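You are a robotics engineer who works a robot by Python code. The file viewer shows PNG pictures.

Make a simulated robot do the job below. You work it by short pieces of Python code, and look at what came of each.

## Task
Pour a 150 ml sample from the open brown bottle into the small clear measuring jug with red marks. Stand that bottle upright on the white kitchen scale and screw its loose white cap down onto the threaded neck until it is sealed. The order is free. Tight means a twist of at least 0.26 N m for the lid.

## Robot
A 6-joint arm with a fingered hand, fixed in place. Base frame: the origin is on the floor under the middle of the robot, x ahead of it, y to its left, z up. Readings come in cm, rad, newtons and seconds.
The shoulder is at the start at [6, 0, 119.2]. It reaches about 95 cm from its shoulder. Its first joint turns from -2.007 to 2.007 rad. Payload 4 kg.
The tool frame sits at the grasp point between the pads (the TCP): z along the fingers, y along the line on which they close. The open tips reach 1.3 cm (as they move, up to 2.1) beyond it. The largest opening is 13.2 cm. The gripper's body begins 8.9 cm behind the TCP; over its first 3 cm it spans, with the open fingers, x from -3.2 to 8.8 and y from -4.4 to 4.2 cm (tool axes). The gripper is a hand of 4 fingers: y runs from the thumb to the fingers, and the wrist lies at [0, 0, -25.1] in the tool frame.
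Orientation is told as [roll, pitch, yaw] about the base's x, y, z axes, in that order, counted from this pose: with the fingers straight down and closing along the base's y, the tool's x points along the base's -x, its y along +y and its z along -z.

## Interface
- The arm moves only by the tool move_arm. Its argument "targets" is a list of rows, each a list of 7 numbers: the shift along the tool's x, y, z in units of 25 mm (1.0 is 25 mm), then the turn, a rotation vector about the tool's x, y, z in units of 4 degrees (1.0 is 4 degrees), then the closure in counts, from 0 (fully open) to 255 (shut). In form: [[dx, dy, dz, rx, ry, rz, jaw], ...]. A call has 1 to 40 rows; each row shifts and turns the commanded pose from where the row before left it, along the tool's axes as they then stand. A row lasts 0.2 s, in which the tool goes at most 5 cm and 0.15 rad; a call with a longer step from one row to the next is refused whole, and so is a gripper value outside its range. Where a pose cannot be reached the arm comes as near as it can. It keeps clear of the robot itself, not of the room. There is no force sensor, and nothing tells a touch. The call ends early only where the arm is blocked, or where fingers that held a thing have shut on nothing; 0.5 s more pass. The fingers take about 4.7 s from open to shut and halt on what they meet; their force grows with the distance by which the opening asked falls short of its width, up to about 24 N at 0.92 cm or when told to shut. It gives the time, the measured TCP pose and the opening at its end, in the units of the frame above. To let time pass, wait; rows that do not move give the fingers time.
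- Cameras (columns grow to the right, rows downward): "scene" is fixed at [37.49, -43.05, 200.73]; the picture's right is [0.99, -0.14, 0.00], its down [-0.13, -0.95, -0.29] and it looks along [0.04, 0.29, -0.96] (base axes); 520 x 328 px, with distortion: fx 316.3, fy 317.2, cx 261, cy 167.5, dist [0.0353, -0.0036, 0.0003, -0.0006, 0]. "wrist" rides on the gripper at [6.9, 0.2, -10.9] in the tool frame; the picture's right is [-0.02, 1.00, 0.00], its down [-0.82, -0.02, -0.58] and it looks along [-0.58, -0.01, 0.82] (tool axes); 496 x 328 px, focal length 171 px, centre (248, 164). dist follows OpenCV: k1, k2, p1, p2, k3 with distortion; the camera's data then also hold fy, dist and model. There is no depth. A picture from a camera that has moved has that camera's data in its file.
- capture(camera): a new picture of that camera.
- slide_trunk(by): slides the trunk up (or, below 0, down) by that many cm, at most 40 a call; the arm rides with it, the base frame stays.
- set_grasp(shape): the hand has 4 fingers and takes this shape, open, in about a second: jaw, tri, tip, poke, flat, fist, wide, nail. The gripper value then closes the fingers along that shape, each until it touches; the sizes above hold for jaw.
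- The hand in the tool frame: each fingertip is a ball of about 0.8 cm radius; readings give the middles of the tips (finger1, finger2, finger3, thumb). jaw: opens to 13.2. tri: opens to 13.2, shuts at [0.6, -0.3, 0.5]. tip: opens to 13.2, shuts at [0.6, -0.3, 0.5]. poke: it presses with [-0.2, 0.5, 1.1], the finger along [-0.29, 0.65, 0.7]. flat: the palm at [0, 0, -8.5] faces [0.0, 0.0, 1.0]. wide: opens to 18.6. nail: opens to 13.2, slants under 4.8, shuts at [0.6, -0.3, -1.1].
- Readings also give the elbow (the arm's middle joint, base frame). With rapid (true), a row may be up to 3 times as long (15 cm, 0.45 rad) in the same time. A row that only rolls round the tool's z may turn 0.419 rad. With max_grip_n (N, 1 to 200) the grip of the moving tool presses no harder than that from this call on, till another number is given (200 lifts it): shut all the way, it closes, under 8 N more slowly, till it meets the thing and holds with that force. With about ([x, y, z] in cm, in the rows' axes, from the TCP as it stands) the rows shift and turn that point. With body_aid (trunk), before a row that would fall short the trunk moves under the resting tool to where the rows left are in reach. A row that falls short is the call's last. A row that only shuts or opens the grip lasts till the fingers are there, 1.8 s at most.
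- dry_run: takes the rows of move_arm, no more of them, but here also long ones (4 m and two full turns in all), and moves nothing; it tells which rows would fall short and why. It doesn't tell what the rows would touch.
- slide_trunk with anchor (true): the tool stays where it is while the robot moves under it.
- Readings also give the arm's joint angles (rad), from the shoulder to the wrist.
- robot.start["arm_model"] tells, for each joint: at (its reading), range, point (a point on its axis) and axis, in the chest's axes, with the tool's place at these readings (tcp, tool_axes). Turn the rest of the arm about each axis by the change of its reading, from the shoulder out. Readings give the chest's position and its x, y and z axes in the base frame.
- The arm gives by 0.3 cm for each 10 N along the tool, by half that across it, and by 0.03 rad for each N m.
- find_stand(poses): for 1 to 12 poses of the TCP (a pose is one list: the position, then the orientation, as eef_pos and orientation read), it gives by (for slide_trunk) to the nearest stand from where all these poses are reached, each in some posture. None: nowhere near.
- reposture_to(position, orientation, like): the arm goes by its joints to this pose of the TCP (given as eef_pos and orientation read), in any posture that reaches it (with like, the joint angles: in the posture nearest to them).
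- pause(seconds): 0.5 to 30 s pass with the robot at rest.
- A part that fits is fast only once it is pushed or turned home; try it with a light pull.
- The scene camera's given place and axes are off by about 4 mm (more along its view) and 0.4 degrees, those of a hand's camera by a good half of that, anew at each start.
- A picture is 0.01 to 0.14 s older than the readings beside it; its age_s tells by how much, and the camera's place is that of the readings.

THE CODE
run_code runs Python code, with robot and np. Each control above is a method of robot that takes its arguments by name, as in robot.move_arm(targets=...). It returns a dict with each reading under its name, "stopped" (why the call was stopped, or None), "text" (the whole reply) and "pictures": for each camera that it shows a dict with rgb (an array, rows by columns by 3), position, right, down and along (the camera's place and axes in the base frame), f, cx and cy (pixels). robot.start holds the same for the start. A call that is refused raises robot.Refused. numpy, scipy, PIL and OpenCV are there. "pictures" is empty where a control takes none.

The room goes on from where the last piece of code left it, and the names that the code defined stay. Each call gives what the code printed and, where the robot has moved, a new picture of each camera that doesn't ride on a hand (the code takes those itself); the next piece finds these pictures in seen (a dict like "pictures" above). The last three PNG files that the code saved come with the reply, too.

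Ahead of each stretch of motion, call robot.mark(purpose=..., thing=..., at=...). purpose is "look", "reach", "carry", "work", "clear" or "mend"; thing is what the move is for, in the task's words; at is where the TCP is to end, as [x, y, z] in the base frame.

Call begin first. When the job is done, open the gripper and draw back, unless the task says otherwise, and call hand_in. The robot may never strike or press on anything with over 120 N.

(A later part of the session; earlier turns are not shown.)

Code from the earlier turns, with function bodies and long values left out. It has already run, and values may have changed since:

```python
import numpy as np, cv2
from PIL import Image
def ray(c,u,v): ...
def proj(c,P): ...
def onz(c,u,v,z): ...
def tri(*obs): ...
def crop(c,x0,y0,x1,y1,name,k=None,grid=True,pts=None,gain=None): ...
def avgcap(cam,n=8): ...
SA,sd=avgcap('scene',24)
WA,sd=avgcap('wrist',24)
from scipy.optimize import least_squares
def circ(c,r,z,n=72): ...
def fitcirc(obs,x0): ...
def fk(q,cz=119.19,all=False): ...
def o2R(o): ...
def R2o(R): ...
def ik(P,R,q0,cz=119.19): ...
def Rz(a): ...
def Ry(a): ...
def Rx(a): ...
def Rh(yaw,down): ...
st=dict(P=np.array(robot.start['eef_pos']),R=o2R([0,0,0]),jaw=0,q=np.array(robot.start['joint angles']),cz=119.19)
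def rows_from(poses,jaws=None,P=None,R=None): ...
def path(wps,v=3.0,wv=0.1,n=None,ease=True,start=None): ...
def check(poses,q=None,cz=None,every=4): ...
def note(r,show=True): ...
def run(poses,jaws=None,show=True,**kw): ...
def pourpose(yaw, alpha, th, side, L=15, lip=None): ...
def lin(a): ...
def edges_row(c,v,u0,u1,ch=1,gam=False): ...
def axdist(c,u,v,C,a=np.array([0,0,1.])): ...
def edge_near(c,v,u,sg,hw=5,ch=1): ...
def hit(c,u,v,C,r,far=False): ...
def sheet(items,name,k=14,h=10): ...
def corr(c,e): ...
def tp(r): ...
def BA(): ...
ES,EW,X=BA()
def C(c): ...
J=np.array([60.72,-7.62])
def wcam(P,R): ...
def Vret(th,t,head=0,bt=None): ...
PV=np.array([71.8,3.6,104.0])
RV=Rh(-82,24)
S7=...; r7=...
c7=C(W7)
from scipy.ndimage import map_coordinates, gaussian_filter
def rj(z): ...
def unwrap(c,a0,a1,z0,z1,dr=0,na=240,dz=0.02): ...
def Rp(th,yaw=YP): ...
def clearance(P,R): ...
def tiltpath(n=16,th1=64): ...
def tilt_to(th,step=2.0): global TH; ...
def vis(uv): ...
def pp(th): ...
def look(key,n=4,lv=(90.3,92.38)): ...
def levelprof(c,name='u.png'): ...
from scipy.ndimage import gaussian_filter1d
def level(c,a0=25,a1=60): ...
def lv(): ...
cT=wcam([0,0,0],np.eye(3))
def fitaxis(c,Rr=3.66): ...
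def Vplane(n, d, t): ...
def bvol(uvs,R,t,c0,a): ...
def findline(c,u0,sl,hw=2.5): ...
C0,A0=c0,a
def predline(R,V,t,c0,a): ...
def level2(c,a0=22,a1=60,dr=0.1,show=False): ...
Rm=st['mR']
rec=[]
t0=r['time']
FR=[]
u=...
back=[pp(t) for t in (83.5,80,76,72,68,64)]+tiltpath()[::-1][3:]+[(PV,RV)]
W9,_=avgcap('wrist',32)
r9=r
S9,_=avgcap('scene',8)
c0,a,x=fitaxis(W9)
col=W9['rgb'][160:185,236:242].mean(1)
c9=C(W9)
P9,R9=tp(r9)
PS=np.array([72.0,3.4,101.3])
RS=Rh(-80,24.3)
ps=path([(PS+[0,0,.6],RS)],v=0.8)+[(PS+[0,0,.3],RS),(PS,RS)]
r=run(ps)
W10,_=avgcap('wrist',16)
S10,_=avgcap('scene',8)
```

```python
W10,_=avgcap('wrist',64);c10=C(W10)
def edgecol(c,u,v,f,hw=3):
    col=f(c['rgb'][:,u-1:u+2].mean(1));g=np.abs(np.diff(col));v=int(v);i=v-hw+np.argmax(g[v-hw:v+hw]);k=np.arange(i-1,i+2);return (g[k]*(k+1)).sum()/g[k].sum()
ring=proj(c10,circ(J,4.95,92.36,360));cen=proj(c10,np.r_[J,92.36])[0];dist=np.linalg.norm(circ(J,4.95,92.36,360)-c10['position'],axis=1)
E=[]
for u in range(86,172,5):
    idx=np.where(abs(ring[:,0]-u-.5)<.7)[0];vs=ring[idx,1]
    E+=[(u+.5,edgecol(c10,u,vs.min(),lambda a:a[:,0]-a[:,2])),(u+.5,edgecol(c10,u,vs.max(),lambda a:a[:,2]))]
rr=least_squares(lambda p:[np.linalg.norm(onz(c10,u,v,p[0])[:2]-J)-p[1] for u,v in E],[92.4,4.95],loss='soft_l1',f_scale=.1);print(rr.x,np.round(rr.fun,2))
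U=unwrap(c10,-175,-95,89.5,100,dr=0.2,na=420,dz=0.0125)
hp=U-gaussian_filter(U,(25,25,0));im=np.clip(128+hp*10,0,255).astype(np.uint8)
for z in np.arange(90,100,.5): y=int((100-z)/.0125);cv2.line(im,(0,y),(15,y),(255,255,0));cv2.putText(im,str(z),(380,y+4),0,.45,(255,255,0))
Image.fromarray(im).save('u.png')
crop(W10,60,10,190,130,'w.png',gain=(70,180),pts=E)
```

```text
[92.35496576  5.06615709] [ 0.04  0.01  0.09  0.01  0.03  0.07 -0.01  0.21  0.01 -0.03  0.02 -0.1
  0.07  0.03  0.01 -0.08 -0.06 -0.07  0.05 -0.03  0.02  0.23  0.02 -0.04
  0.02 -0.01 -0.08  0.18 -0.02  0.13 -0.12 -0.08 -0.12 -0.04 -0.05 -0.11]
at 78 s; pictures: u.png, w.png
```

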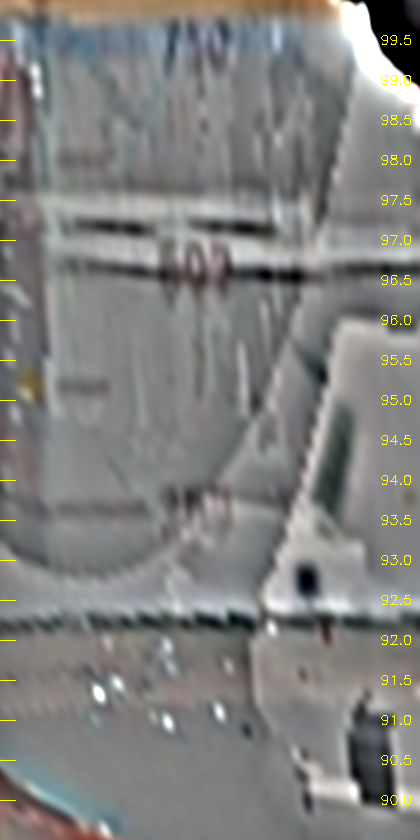

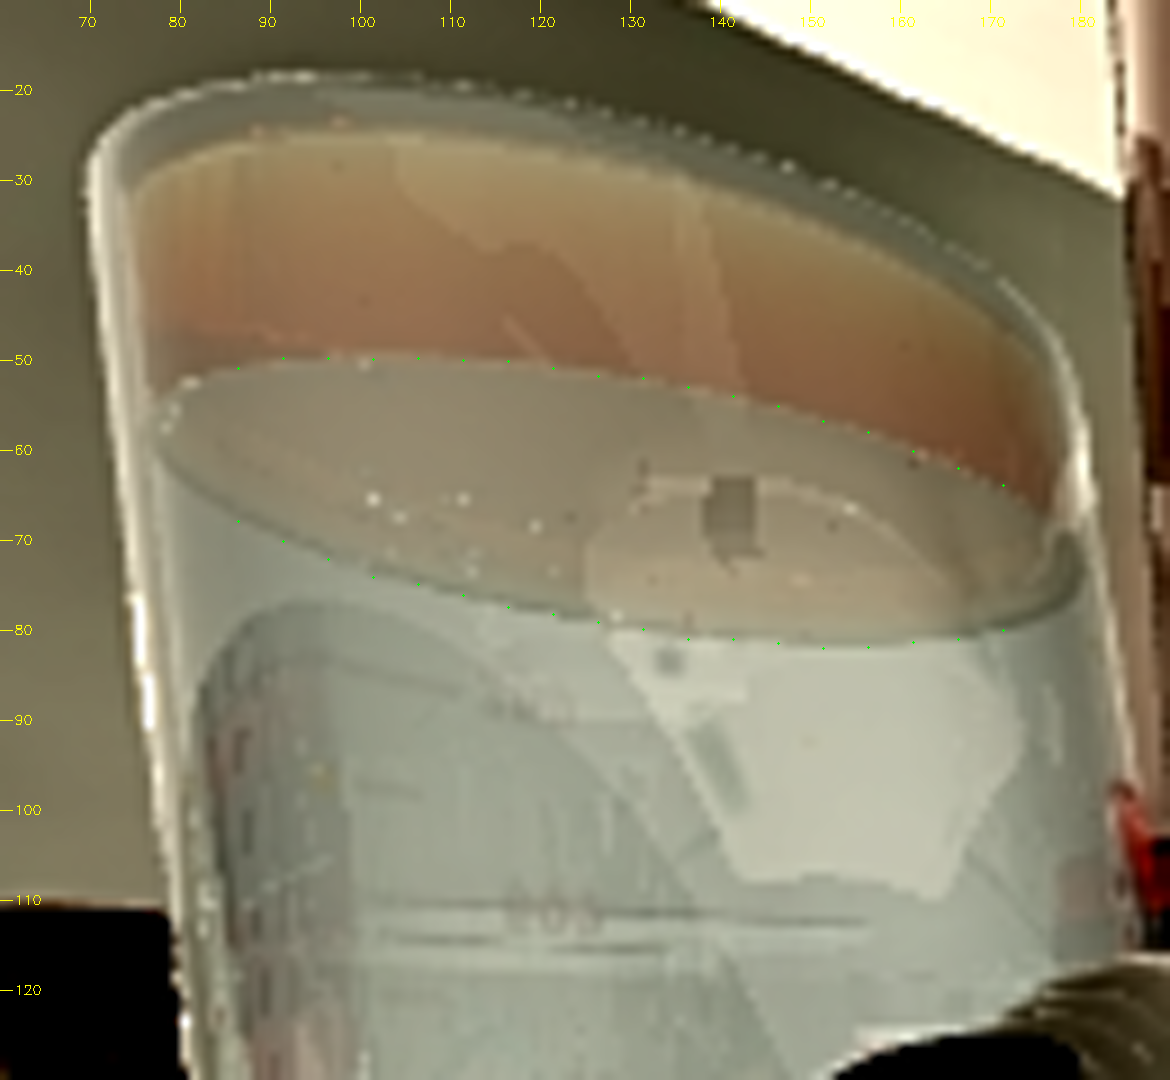

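```python
Pb=np.array([67.6,11.6,107.5]);Rb=Rh(-60,30)
ps=path([([71.0,7.2,103.5],Rh(-72,25)),(Pb,Rb)],v=1.8,wv=0.08)
check(ps,every=2)
d=robot.dry_run(targets=rows_from(ps,0));print(d['text'])
if 'every row is in reach' in d['text']:
    robot.mark(purpose='clear',thing='brown bottle on the scale',at=Pb.tolist())
    r=robot.set_grasp(shape='tri');st['jaw']=0;note(r);print(r['fingertips'])
    W11,_=avgcap('wrist',16);r11=r
    r=run(ps,0)
    W12,_=avgcap('wrist',24);r12=r;S12,_=avgcap('scene',8)
    crop(W12,0,0,496,328,'w.png',k=3,gain=(0,200))
    crop(S12,295,65,375,145,'s.png')
```

```text
0 [ 71.9   3.9 101.5] [-0.41  1.37  0.    0.71 -1.1   1.54  0.55] 0.0
2 [ 71.4   6.2 102.8] [-0.45  1.28  0.    0.87 -1.12  1.47  0.6 ] 0.0
4 [ 70.3   8.6 104.6] [-0.49  1.17  0.    1.06 -1.14  1.38  0.64] 0.0
6 [ 68.6  10.7 106.5] [-0.52  1.05  0.    1.24 -1.15  1.28  0.67] 0.0
8 [ 67.6  11.6 107.5] [-0.54  0.99  0.    1.33 -1.16  1.24  0.68] 0.0
max dq 0.098
every row is in reach
fingertips at the last pose, as now bent (base frame): [[70.7, 13.9, 105.7], [71.5, 12.3, 108.8], [64.8, 8.4, 108.8], [63.7, 9.9, 105.6]]
t 78.5 stopped None pos [72.05, 3.26, 101.32] err [ 0.05 -0.14  0.02] rot err [-0.0014  0.0006  0.0004] w 12.09 q [-0.394, 1.389, 0.0, 0.675, -1.096, 1.552, 0.536] cz 119.24
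[[1.86, 7.25, 0.63], [-1.85, 7.32, 0.66], [-1.7, -7.18, 0.54], [1.92, -7.21, 0.61]]
t 81.5 stopped None pos [67.58, 11.83, 107.47] err [-0.02  0.23 -0.03] rot err [-0.0013 -0.0013 -0.0079] w 13.21 q [-0.541, 0.99, 0.0, 1.318, -1.154, 1.246, 0.675] cz 119.24
at 82 s; pictures: scene, w.png, s.png
```

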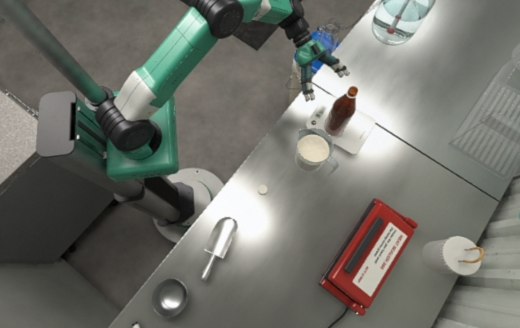

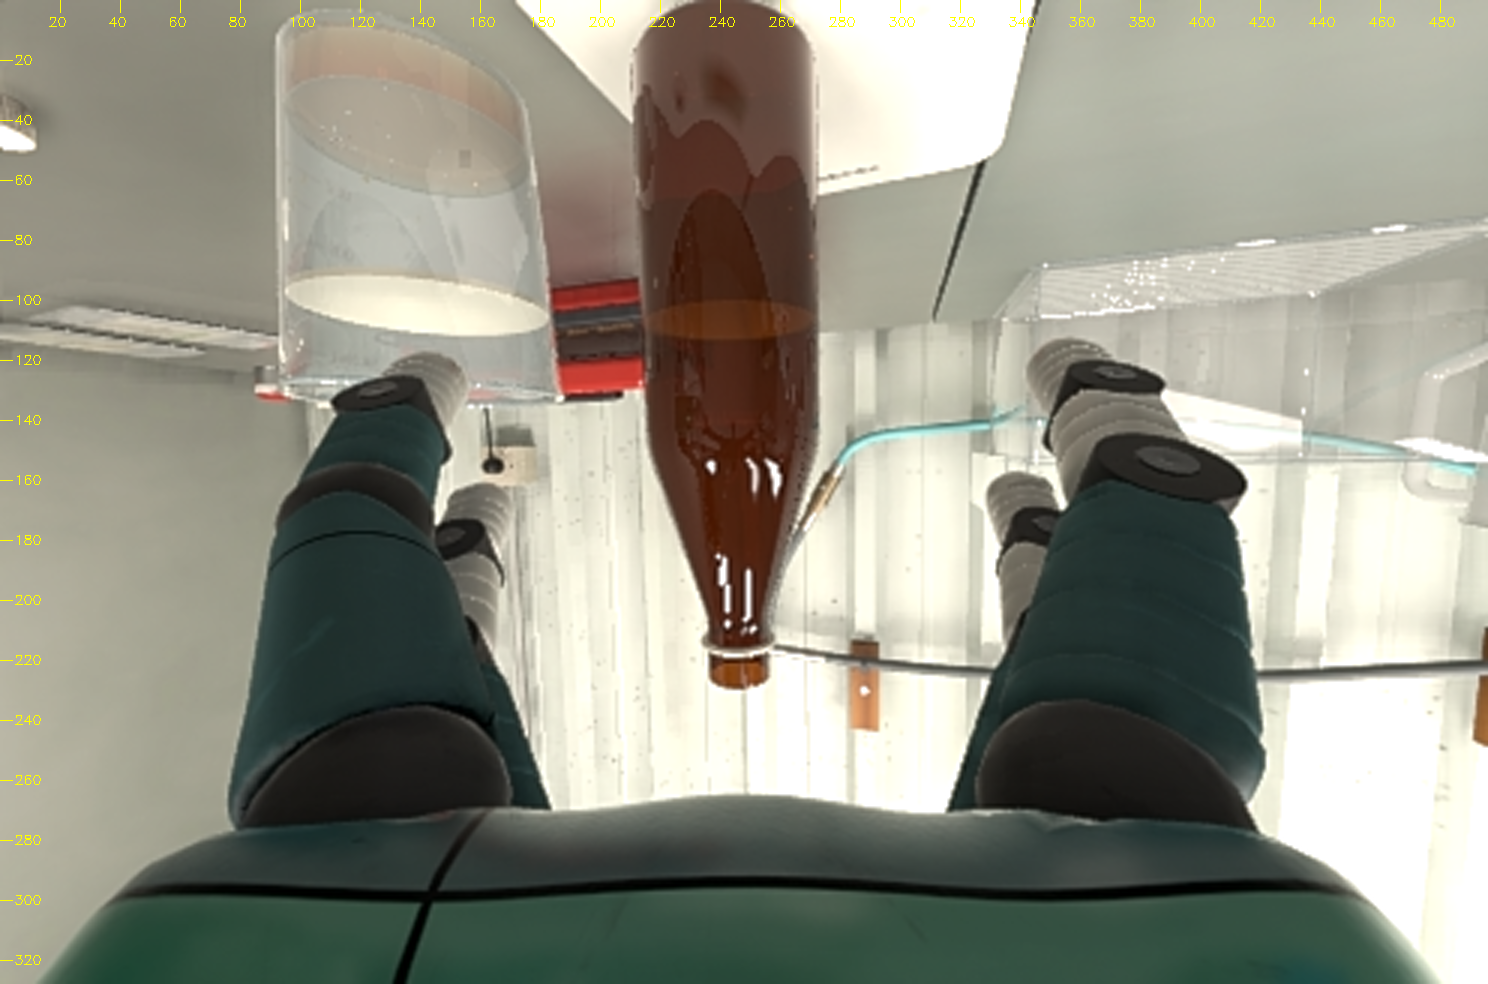

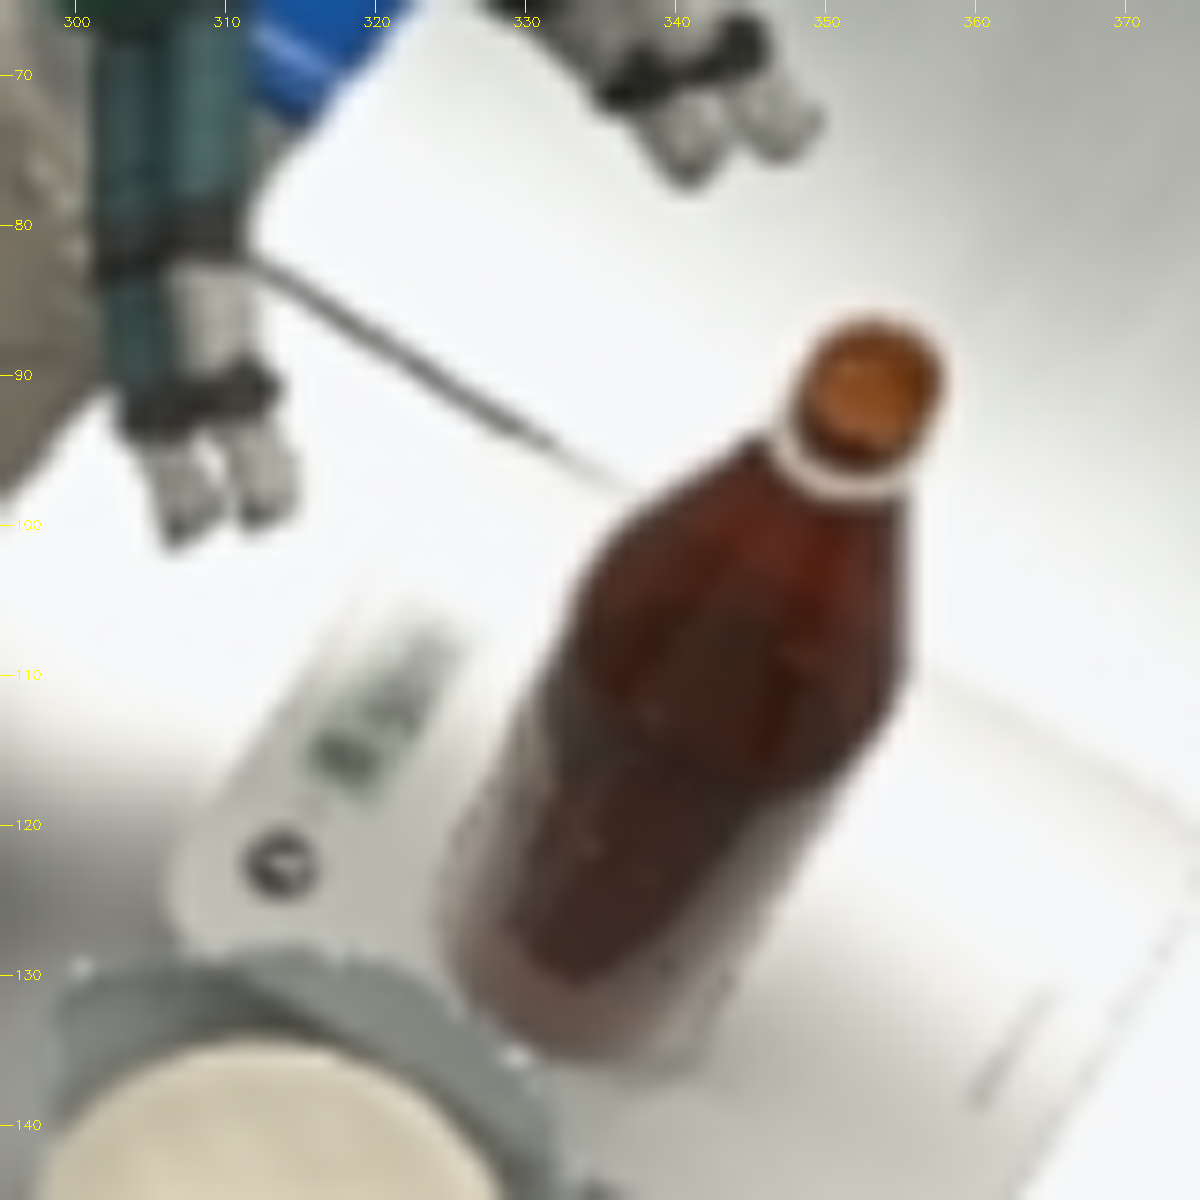

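```python
CAP=tri((C(SA),263,189.3),(C(WA),156.1,85.3),(c7,43.7,65.5));print(CAP);CAP=CAP[0]
print('neck',tri((C(S12),352,92.6),(C(W12),246,214)))
BS=np.array([71.9,3.5])
HP=np.array([[x,y,z] for x in (-3.5,3.5) for y in (-8.2,0,8.2) for z in (1.3,-5)]+[[8.8,y,z] for y in (-3,3) for z in (-8.9,-14)]+[[x,y,z] for x in(-5,5) for y in (-5,5) for z in (-10,-18,-26)])
def clr(P,R):
    W=P+HP@R.T
    def cyl(c,r_,zt): return np.hypot(np.clip(np.linalg.norm(W[:,:2]-c,axis=1)-r_,0,None),np.clip(W[:,2]-zt,0,None)).min()
    return round(cyl(J,7.2,104.5),1),round(cyl(BS,3.7,117.5),1)
Rc=Rh(0,90);Pc=np.r_[CAP[:2]+[0.45,0.17],95.0]
ps=path([([53,8,111],Rh(-38,58)),([43.5,-9,104.5],Rh(-10,85)),(Pc,Rc)],v=3.2,wv=0.12)
check(ps,every=4);print([clr(*p) for p in ps])
d=robot.dry_run(targets=rows_from(ps,0));print(d['text'])
if 'every row is in reach' in d['text'] and min(min(clr(*p)) for p in ps)>2:
    robot.mark(purpose='reach',thing='loose white cap',at=[*Pc[:2].round(1).tolist(),91.5])
    r=run(ps,np.clip(np.linspace(-40,160,len(ps)),0,150));print(r['fingertips'])
    W13,_=avgcap('wrist',24);r13=r;S13,_=avgcap('scene',8)
    crop(W13,0,0,496,328,'w.png',k=3,gain=(0,230),pts=proj(cT,r['fingertips']))
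    crop(S13,230,150,300,220,'s.png')
```

```text
(array([ 42.42, -16.85,  91.54]), [0.17, 0.11, 0.17])
neck (array([ 71.93,   2.98, 116.12]), [0.08, 0.08])
0 [ 66.5  11.6 107.9] [-0.54  0.94  0.    1.4  -1.15  1.2   0.68] 0.0
4 [ 55.9   9.4 110.8] [-0.49  0.51  0.    1.96 -1.06  0.76  0.51] 0.0
8 [ 48.1   2.5 109.7] [-0.21  0.29  0.    2.24 -0.67  0.41 -0.31] 0.0
12 [ 43.5  -8.9 104.5] [ 0.24  0.39  0.    2.24  0.01  0.43 -1.64] 0.0
16 [ 42.9 -16.1  96. ] [ 0.41  0.65  0.    2.15  0.01  0.34 -1.98] 0.0
17 [ 42.9 -16.7  95. ] [ 0.42  0.67  0.    2.14  0.    0.33 -2.  ] 0.0
max dq 0.39
[(np.float64(7.8), np.float64(3.1)), (np.float64(8.1), np.float64(4.2)), (np.float64(8.4), np.float64(6.2)), (np.float64(8.7), np.float64(7.3)), (np.float64(8.8), np.float64(8.5)), (np.float64(8.8), np.float64(9.8)), (np.float64(8.7), np.float64(11.1)), (np.float64(8.3), np.float64(12.4)), (np.float64(7.5), np.float64(13.7)), (np.float64(6.4), np.float64(15.3)), (np.float64(5.8), np.float64(17.0)), (np.float64(6.0), np.float64(18.8)), (np.float64(6.5), np.float64(20.2)), (np.float64(6.3), np.float64(21.3)), (np.float64(6.4), np.float64(22.4)), (np.float64(6.7), np.float64(23.5)), (np.float64(6.3), np.float64(24.2)), (np.float64(6.3), np.float64(24.5))]
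every row is in reach
fingertips at the last pose, as now bent (base frame): [[41.1, -9.3, 94.5], [44.7, -9.3, 94.4], [44.7, -24.0, 94.4], [41.0, -24.1, 94.4]]
t 85.7 stopped None pos [43.02, -16.8, 95.0] err [ 0.15 -0.12  0.  ] rot err [-0. -0.  0.] w 4.81 q [0.426, 0.675, 0.0, 2.133, 0.002, 0.333, -1.998] cz 119.24
[[1.83, 3.06, 0.49], [-1.8, 3.1, 0.51], [-1.85, -3.05, 0.56], [1.95, -3.25, 0.49]]
at 86 s; pictures: scene, w.png, s.png
```

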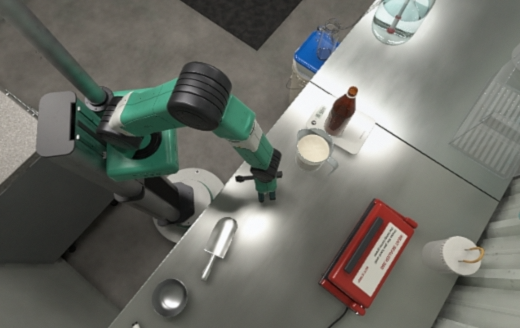

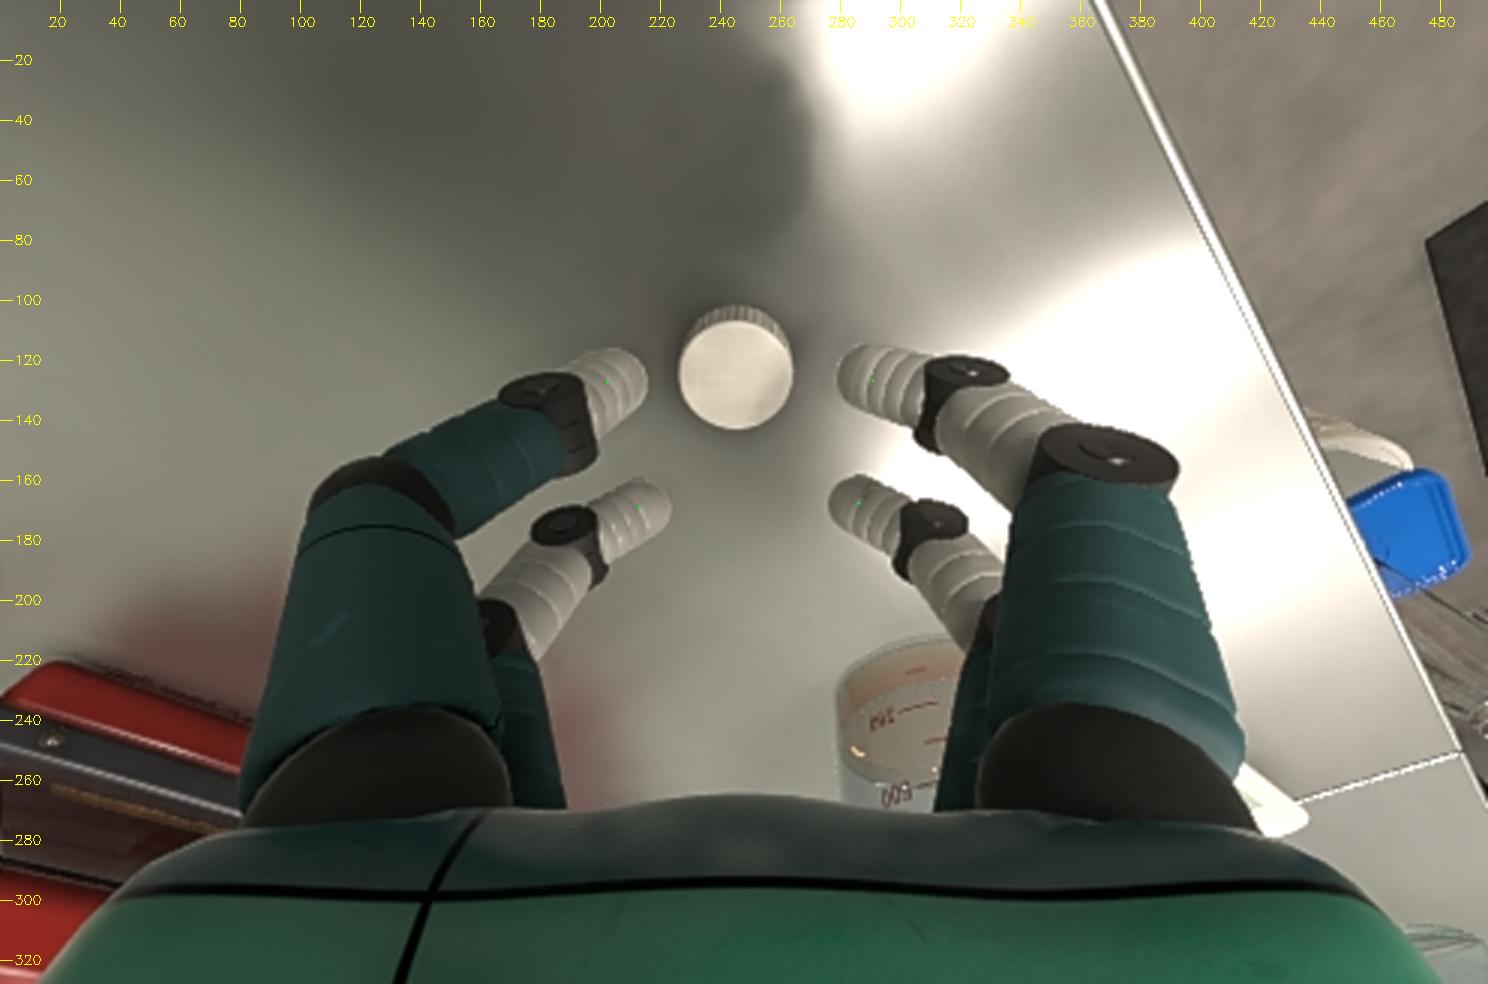

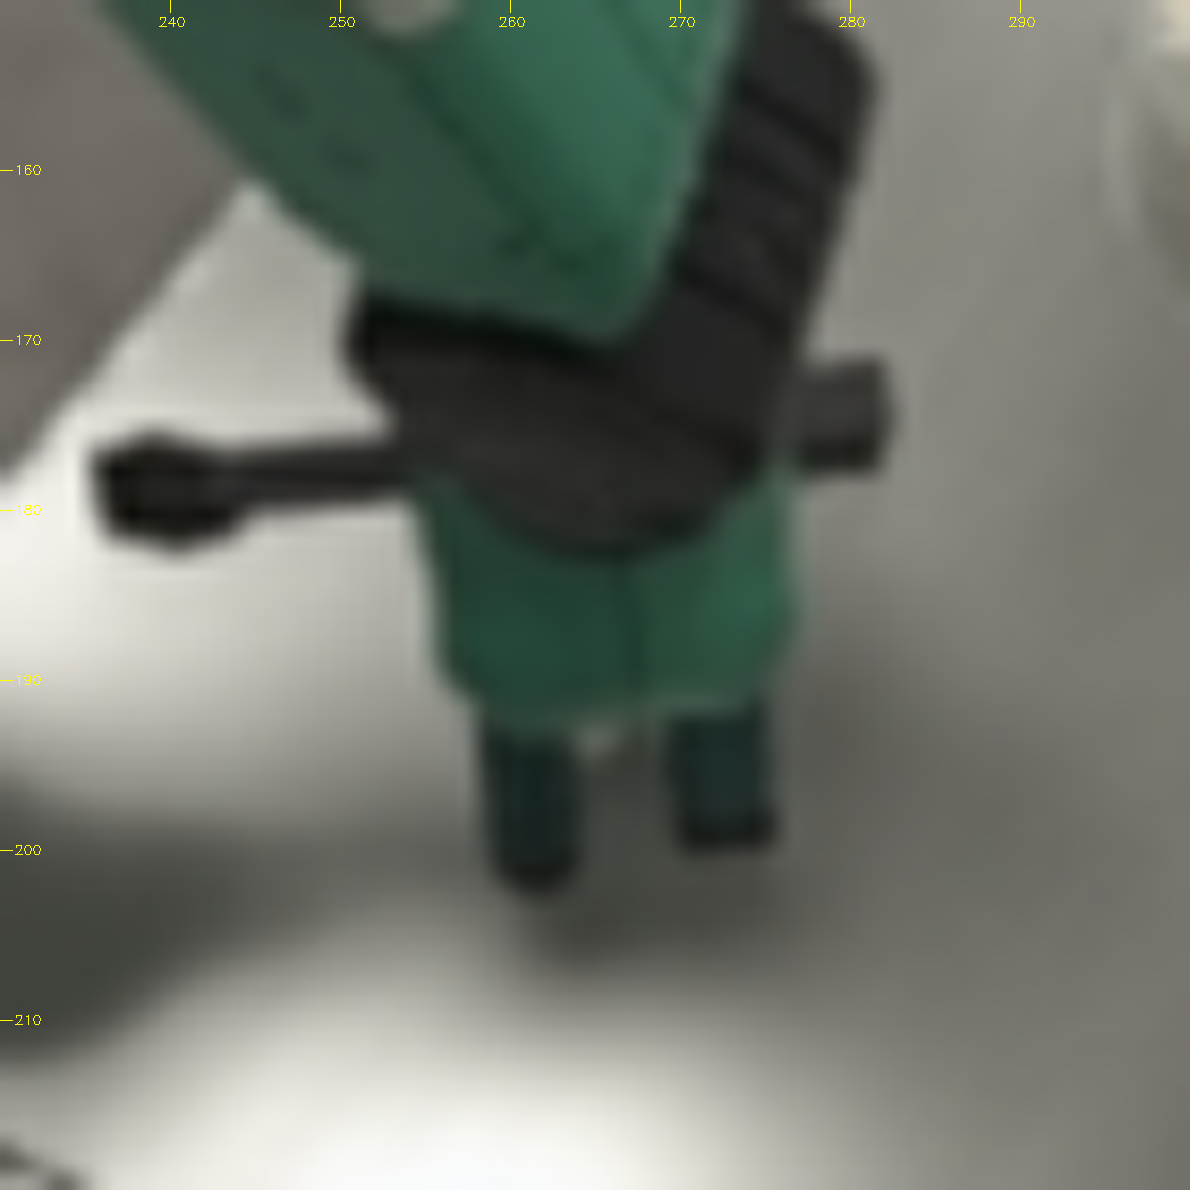

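```python
c13=C(W13)
def radial_edges(c,cu,cv_,r0,r1,angs,sg=-1,ch=1):
    out=[];im=c['rgb'][...,ch].astype(float)
    for a in np.radians(angs):
        rs=np.arange(r0,r1,.1);p=map_coordinates(im,[cv_+rs*np.sin(a)-.5,cu+rs*np.cos(a)-.5],order=3)
        g=gaussian_filter1d(np.gradient(p),3)*sg;i=g.argmax();out.append((cu+rs[i]*np.cos(a),cv_+rs[i]*np.sin(a)))
    return out
E=radial_edges(c13,245.3,125,16,21.5,np.arange(0,360,10))
for z in (91.4,91.55,91.7):
    p=np.array([onz(c13,u,v,z) for u,v in E]);rr=least_squares(lambda x:np.linalg.norm(p[:,:2]-x[:2],axis=1)-x[2],[42,-17,1.7],loss='soft_l1',f_scale=.03);print(z,rr.x.round(3),np.abs(rr.fun).max().round(2),'bottom z',hit(c13,245,101.6,rr.x[:2],rr.x[2]+.02).round(2))
uvc=proj(c13,[*rr.x[:2],91.7])[0]
print(tri((c13,*uvc),(c7,43.7,65.5),(c10,31,80)))
print('height from side',hit(c7,42,51,CAP[:2],1.7),hit(c7,42,62,CAP[:2],1.7))
crop(W13,215,90,275,150,'cap.png',pts=E)
crop(W13,272,205,330,272,'jug.png',gain=(50,190))
print('marks front',[hit(c13,u,v,J,r_)[2].round(2) for u,v,r_ in [(305,223.3,5.22),(306,235.3,5.33),(312,247,5.45)]])
```

```text
91.4 [ 42.411 -16.973   1.698] 0.06 bottom z [ 40.69 -16.96  89.82]
91.55 [ 42.348 -16.969   1.68 ] 0.06 bottom z [ 40.65 -16.95  89.99]
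91.7 [ 42.285 -16.964   1.663] 0.06 bottom z [ 40.6  -16.95  90.16]
(array([ 42.25, -16.86,  91.45]), [0.17, 0.05, 0.13])
height from side [ 43.5265637  -15.55945098  89.89376444] [ 43.31258485 -15.40317856  91.44420016]
marks front [np.float64(92.03), np.float64(93.73), np.float64(95.34)]
at 86 s; pictures: cap.png, jug.png
```

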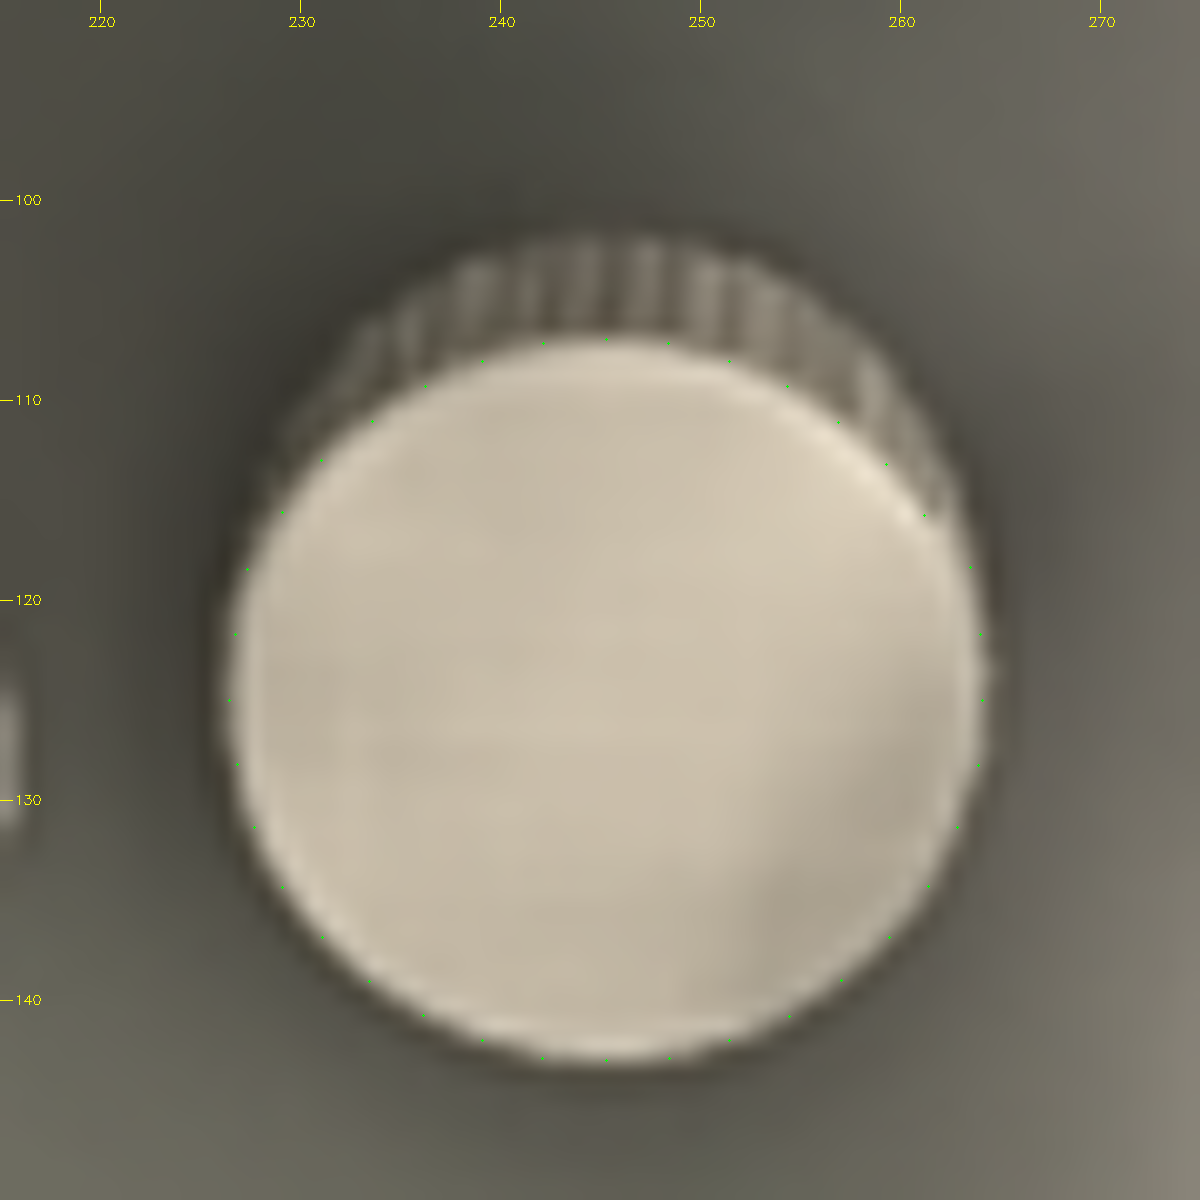

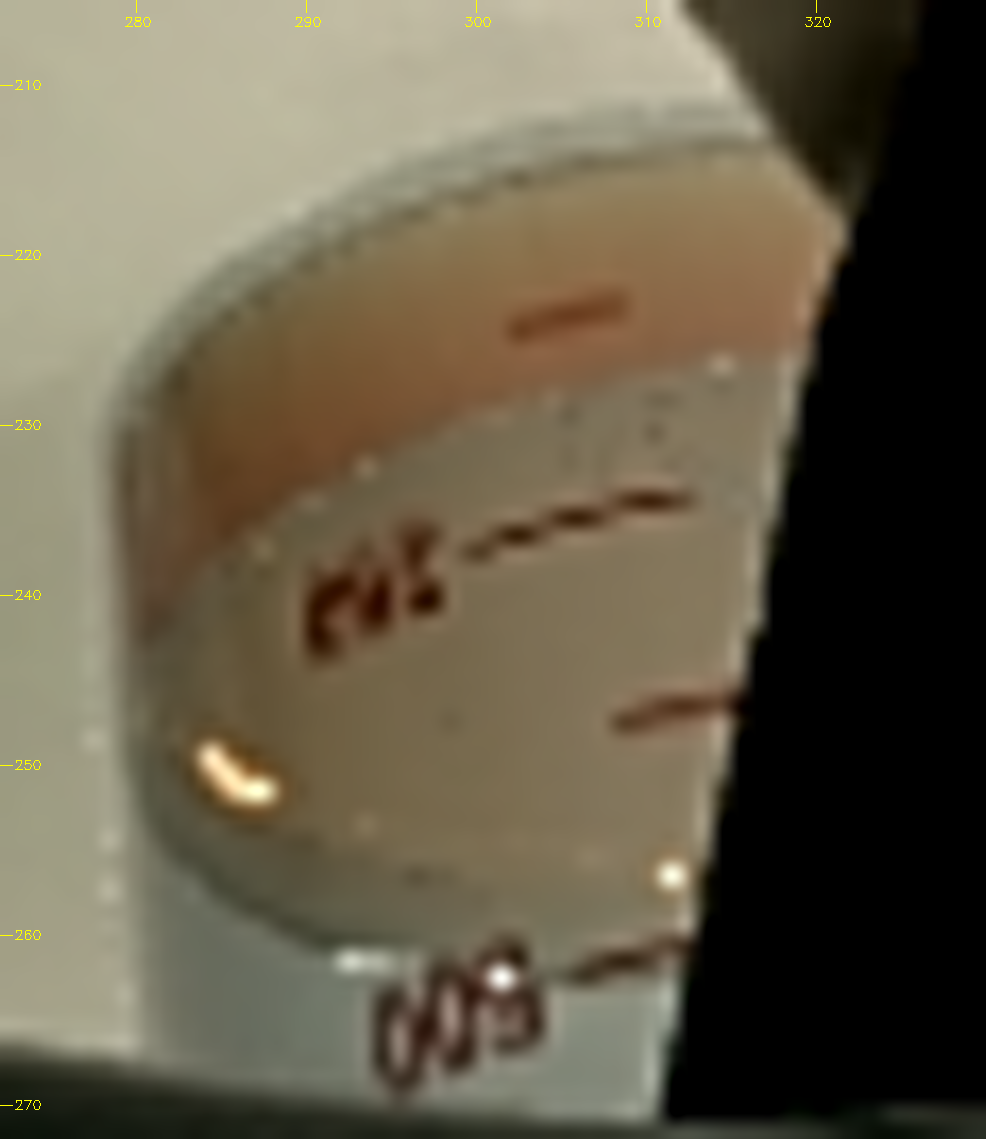

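```python
Pc2=np.array([42.36,-16.90,91.45])
robot.mark(purpose='reach',thing='loose white cap',at=Pc2.tolist())
r=run(path([(Pc2,Rc)],v=1.2),152)
W14,_=avgcap('wrist',8);r14=r
off=st['mR'].T@(np.array([42.35,-16.96,91.55])-st['mP']);print('cap in tool',off.round(2))
if abs(off[0])<.3 and abs(off[2])<.35:
    r=run([(Pc2,Rc)],255);print(r['fingertips'])
W15,_=avgcap('wrist',24);r15=r
crop(W15,195,95,295,195,'w.png')
```

```text
t 87.2 stopped None pos [42.4, -16.91, 91.48] err [ 0.04 -0.01  0.03] rot err [0. 0. 0.] w 5.32 q [0.436, 0.759, 0.0, 2.147, 0.002, 0.236, -2.007] cz 119.24
cap in tool [ 0.05 -0.05 -0.07]
t 89.8 stopped None pos [42.42, -16.91, 91.49] err [ 0.06 -0.01  0.04] rot err [0. 0. 0.] w 0.67 q [0.435, 0.759, 0.0, 2.147, 0.002, 0.236, -2.007] cz 119.24
[[1.79, 1.08, 0.5], [-1.87, 1.23, 0.36], [-1.82, -1.02, 0.45], [1.92, -0.61, 0.4]]
at 90 s; pictures: scene, w.png
```

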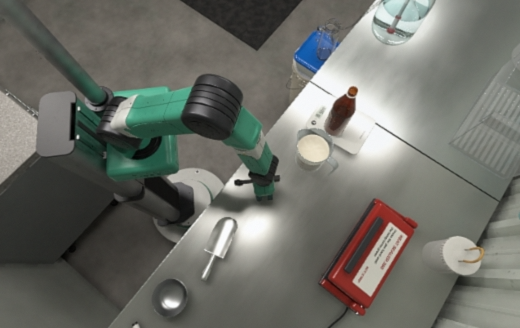

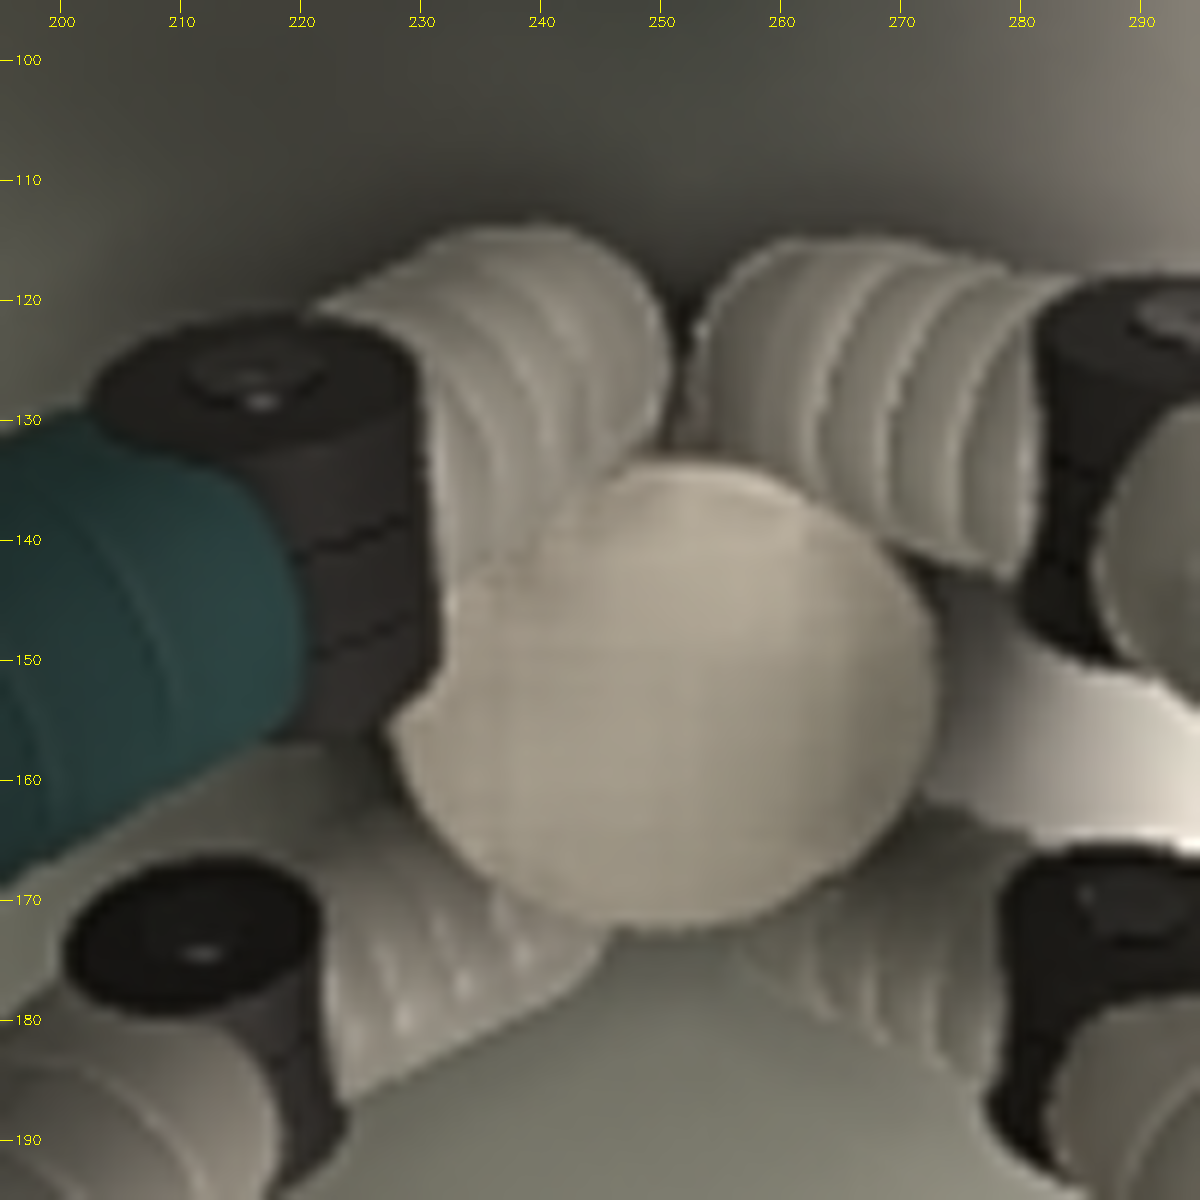

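```python
robot.mark(purpose='carry',thing='white cap to the bottle neck',at=[71.9,3.0,120])
r=robot.slide_trunk(by=8.8);st['P']=st['P']+[0,0,r['chest position'][2]-st['cz']];note(r);print(r['fingertips'],r['trunk travel left (down, up)'])
W16,_=avgcap('wrist',32);r16=r
crop(W16,195,95,295,195,'w.png',gain=(20,200))
crop(W16,0,0,496,328,'w2.png',k=3,gain=(0,230))
```

```text
t 91.5 stopped None pos [42.42, -16.83, 100.26] err [0.06 0.07 0.03] rot err [0. 0. 0.] w 0.66 q [0.436, 0.757, 0.0, 2.147, 0.002, 0.237, -2.007] cz 128.02
[[1.77, 1.22, 0.5], [-1.87, 1.23, 0.36], [-1.82, -1.02, 0.45], [1.92, -0.61, 0.4]] [-98.7, 0.3]
at 91 s; pictures: scene, w.png, w2.png
```

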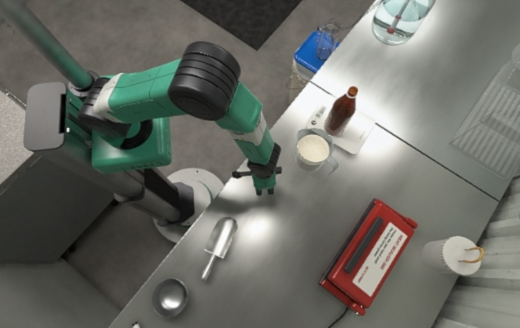

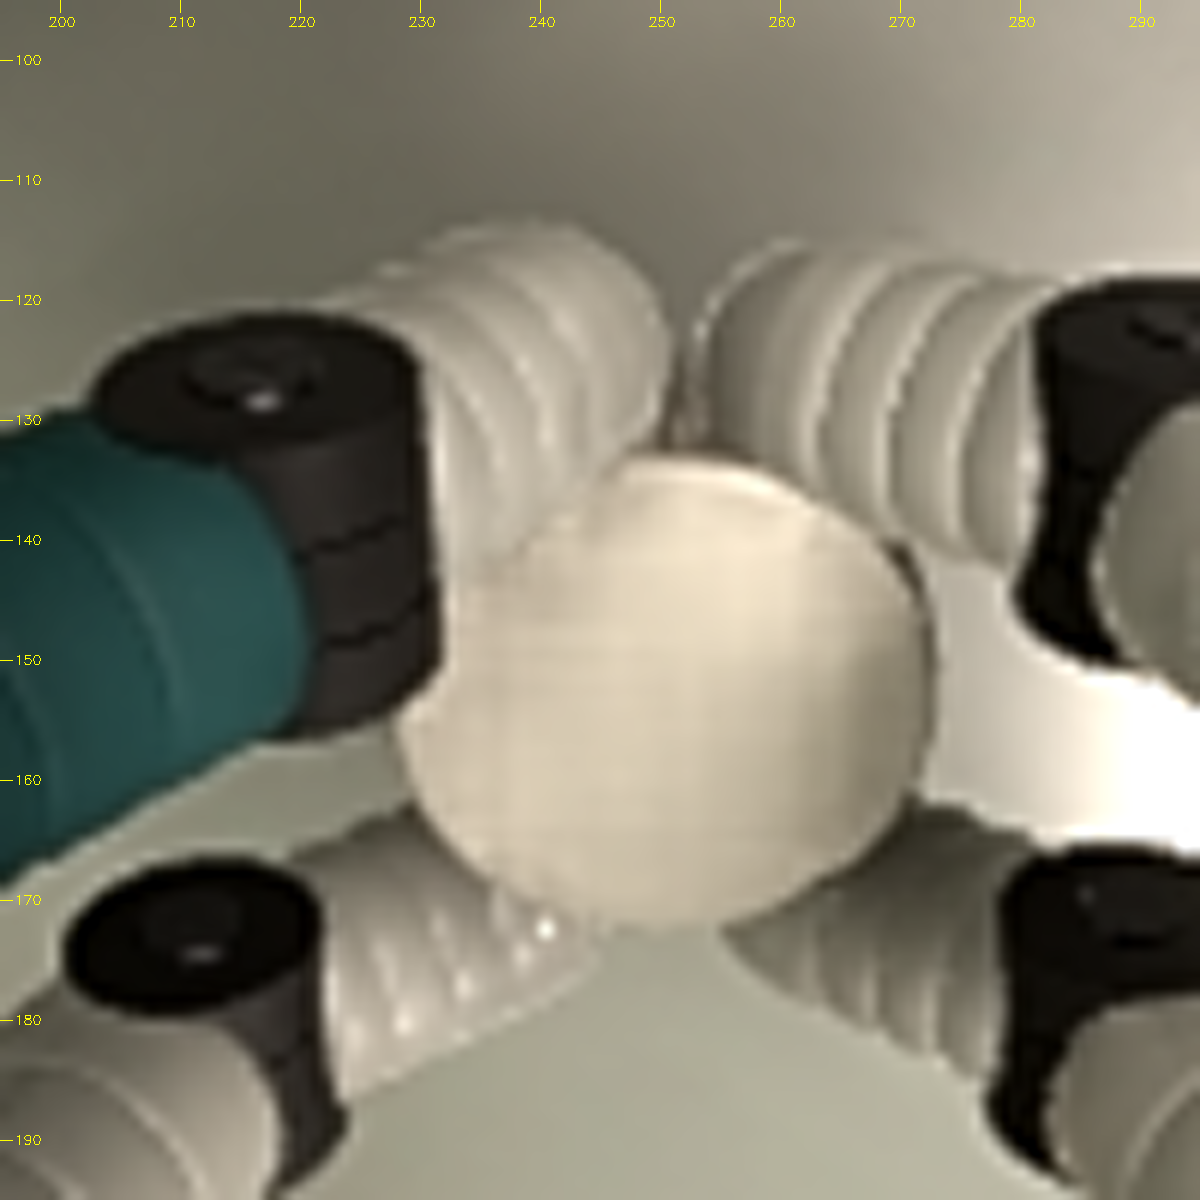

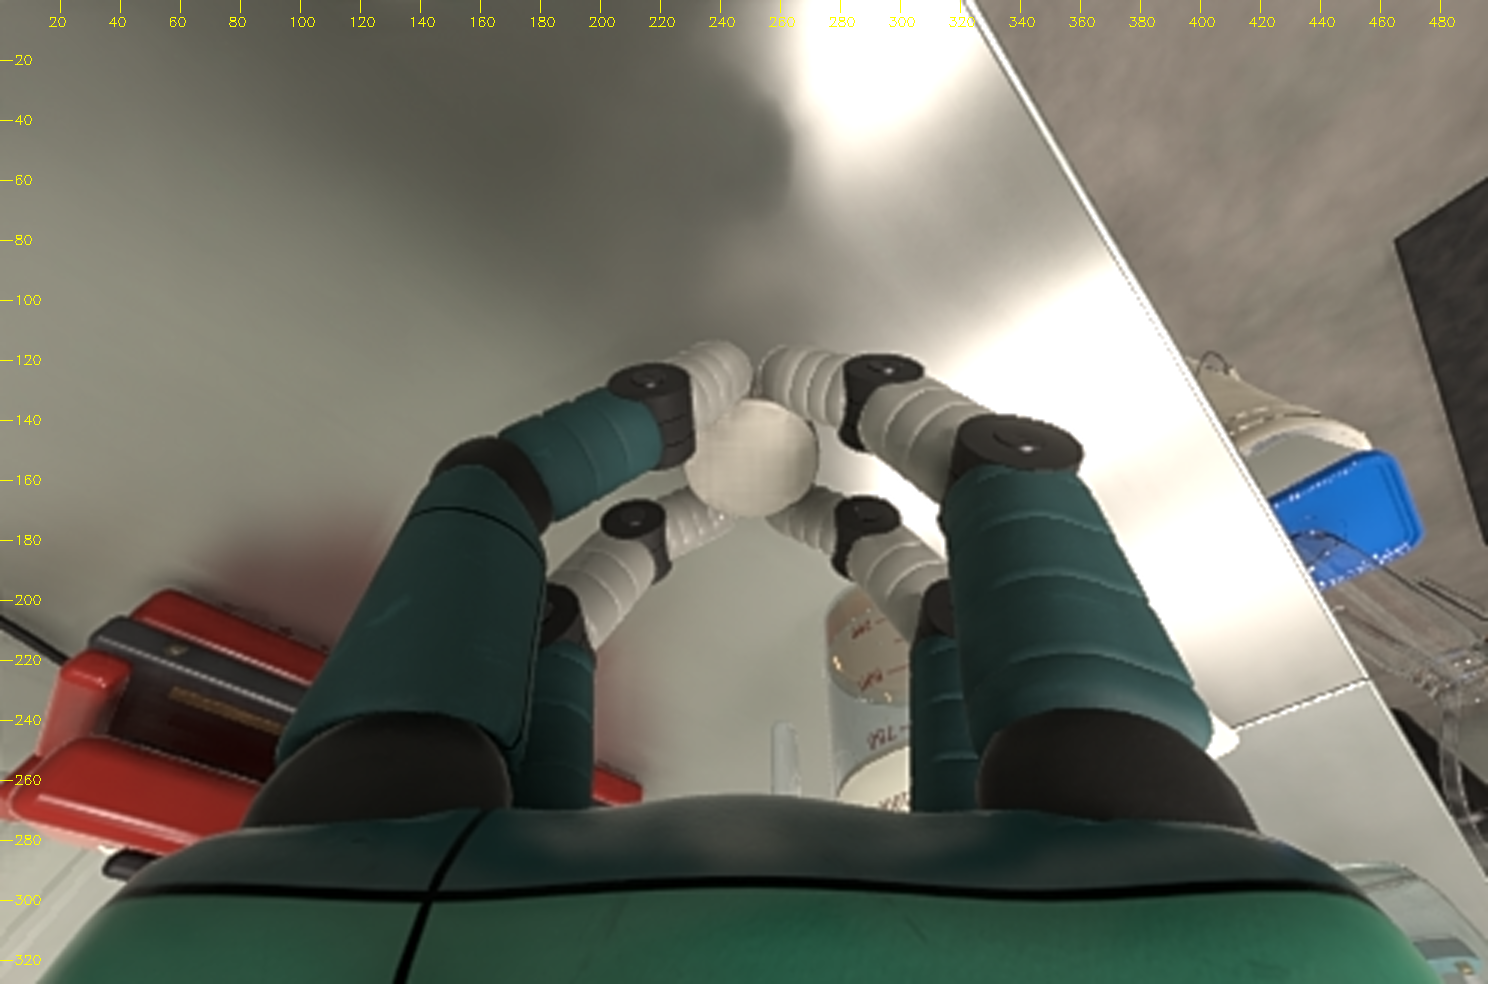

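```python
def capedges(c,angs=None):
    angs=np.r_[-105:176:8] if angs is None else angs
    out=[];im=c['rgb'][...,0].astype(float)
    for a in np.radians(angs):
        r0=1/np.hypot(np.cos(a)/22.3,np.sin(a)/19.6);rs=np.arange(r0-2.5,r0+2.5,.1)
        p=map_coordinates(im,[152.7+rs*np.sin(a)-.5,250.3+rs*np.cos(a)-.5],order=3)
        g=np.abs(gaussian_filter1d(np.gradient(p),3));i=g.argmax();out.append((250.3+rs[i]*np.cos(a),152.7+rs[i]*np.sin(a)))
    return out
def fitcap(E,Rr=1.66,tilt=True):
    def f(x):
        n=np.array([x[3],x[4],1.]) if tilt else np.array([0,0,1.]);res=[]
        for u,v in E:
            o,d=ray(cT,u,v);p=o+d*((x[:3]-o)@n)/(d@n);res.append(np.linalg.norm(p-x[:3])-Rr)
        return res
    rr=least_squares(f,np.zeros(5),loss='soft_l1',f_scale=.02);return rr.x.round(3),np.std(rr.fun).round(3)
for c in (W15,W16):
    E=capedges(c);print(fitcap(E),fitcap(E,tilt=False))
print('open',fitcap(radial_edges(W14,246.5,154,17,25,np.arange(0,360,10))))
NK=np.array([71.9,3.0]);YW=76.
Pv=np.r_[NK-6.8*np.array([np.cos(np.radians(66)),np.sin(np.radians(66))]),120.2]
ps=path([([52,-14,113],Rh(25,90)),(Pv,Rh(66,90))],v=3,wv=.12)
check(ps,every=4);print([clr(*p) for p in ps])
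d=robot.dry_run(targets=rows_from(ps));print(d['text'])
if 'every row is in reach' in d['text']:
    r=run(ps);print(r['fingertips'])
    W17,_=avgcap('wrist',32);r17=r;S17,_=avgcap('scene',8)
    crop(W17,0,0,496,328,'w2.png',k=3,gain=(0,230))
    crop(W17,200,125,300,225,'w.png')
    crop(S17,310,65,390,145,'s.png')
```

```text
(array([ 0.129,  0.133, -0.367, -0.003, -0.031]), np.float64(0.02)) (array([ 0.165,  0.117, -0.416,  0.   ,  0.   ]), np.float64(0.023))
(array([ 0.092,  0.164, -0.304, -0.012, -0.071]), np.float64(0.046)) (array([ 0.175,  0.123, -0.411,  0.   ,  0.   ]), np.float64(0.055))
open (array([ 0.251, -0.103, -0.334, -0.001, -0.009]), np.float64(0.01))
0 [ 42.9 -16.9 101.2] [ 0.43  0.74  0.    2.14  0.    0.27 -2.03] 0.0
4 [ 49.  -15.1 110.3] [ 0.34  0.61  0.    1.93 -0.    0.61 -2.22] 0.0
8 [ 57.  -11.6 116.2] [ 0.22  0.64  0.    1.59 -0.    0.9  -2.46] 0.0
12 [ 66.5  -5.2 119.8] [ 0.08  0.83  0.    1.09 -0.    1.22 -2.71] 0.0
14 [ 69.1  -3.2 120.2] [ 0.05  0.91  0.    0.9  -0.    1.33 -2.77] 0.0
max dq 0.155
[(np.float64(7.4), np.float64(24.7)), (np.float64(6.8), np.float64(24.0)), (np.float64(5.9), np.float64(22.6)), (np.float64(5.4), np.float64(21.2)), (np.float64(5.6), np.float64(19.8)), (np.float64(6.4), np.float64(18.5)), (np.float64(7.8), np.float64(17.3)), (np.float64(9.1), np.float64(16.2)), (np.float64(10.4), np.float64(14.0)), (np.float64(11.6), np.float64(11.5)), (np.float64(12.6), np.float64(8.8)), (np.float64(13.4), np.float64(5.9)), (np.float64(14.0), np.float64(3.2)), (np.float64(14.3), np.float64(1.7)), (np.float64(14.4), np.float64(1.4))]
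every row is in reach
fingertips at the last pose, as now bent (base frame): [[67.3, -4.4, 119.8], [68.8, -1.1, 119.9], [70.8, -2.0, 119.9], [68.9, -5.3, 119.9]]
t 95.0 stopped None pos [69.1, -3.3, 120.31] err [-0.03 -0.09  0.11] rot err [-0.0021 -0.0023  0.0021] w 0.66 q [0.052, 0.916, 0.0, 0.883, -0.002, 1.34, -2.773] cz 128.02
[[1.77, 1.22, 0.5], [-1.87, 1.23, 0.36], [-1.82, -1.02, 0.45], [1.92, -0.61, 0.4]]
at 95 s; pictures: scene, w2.png, w.png, s.png
```

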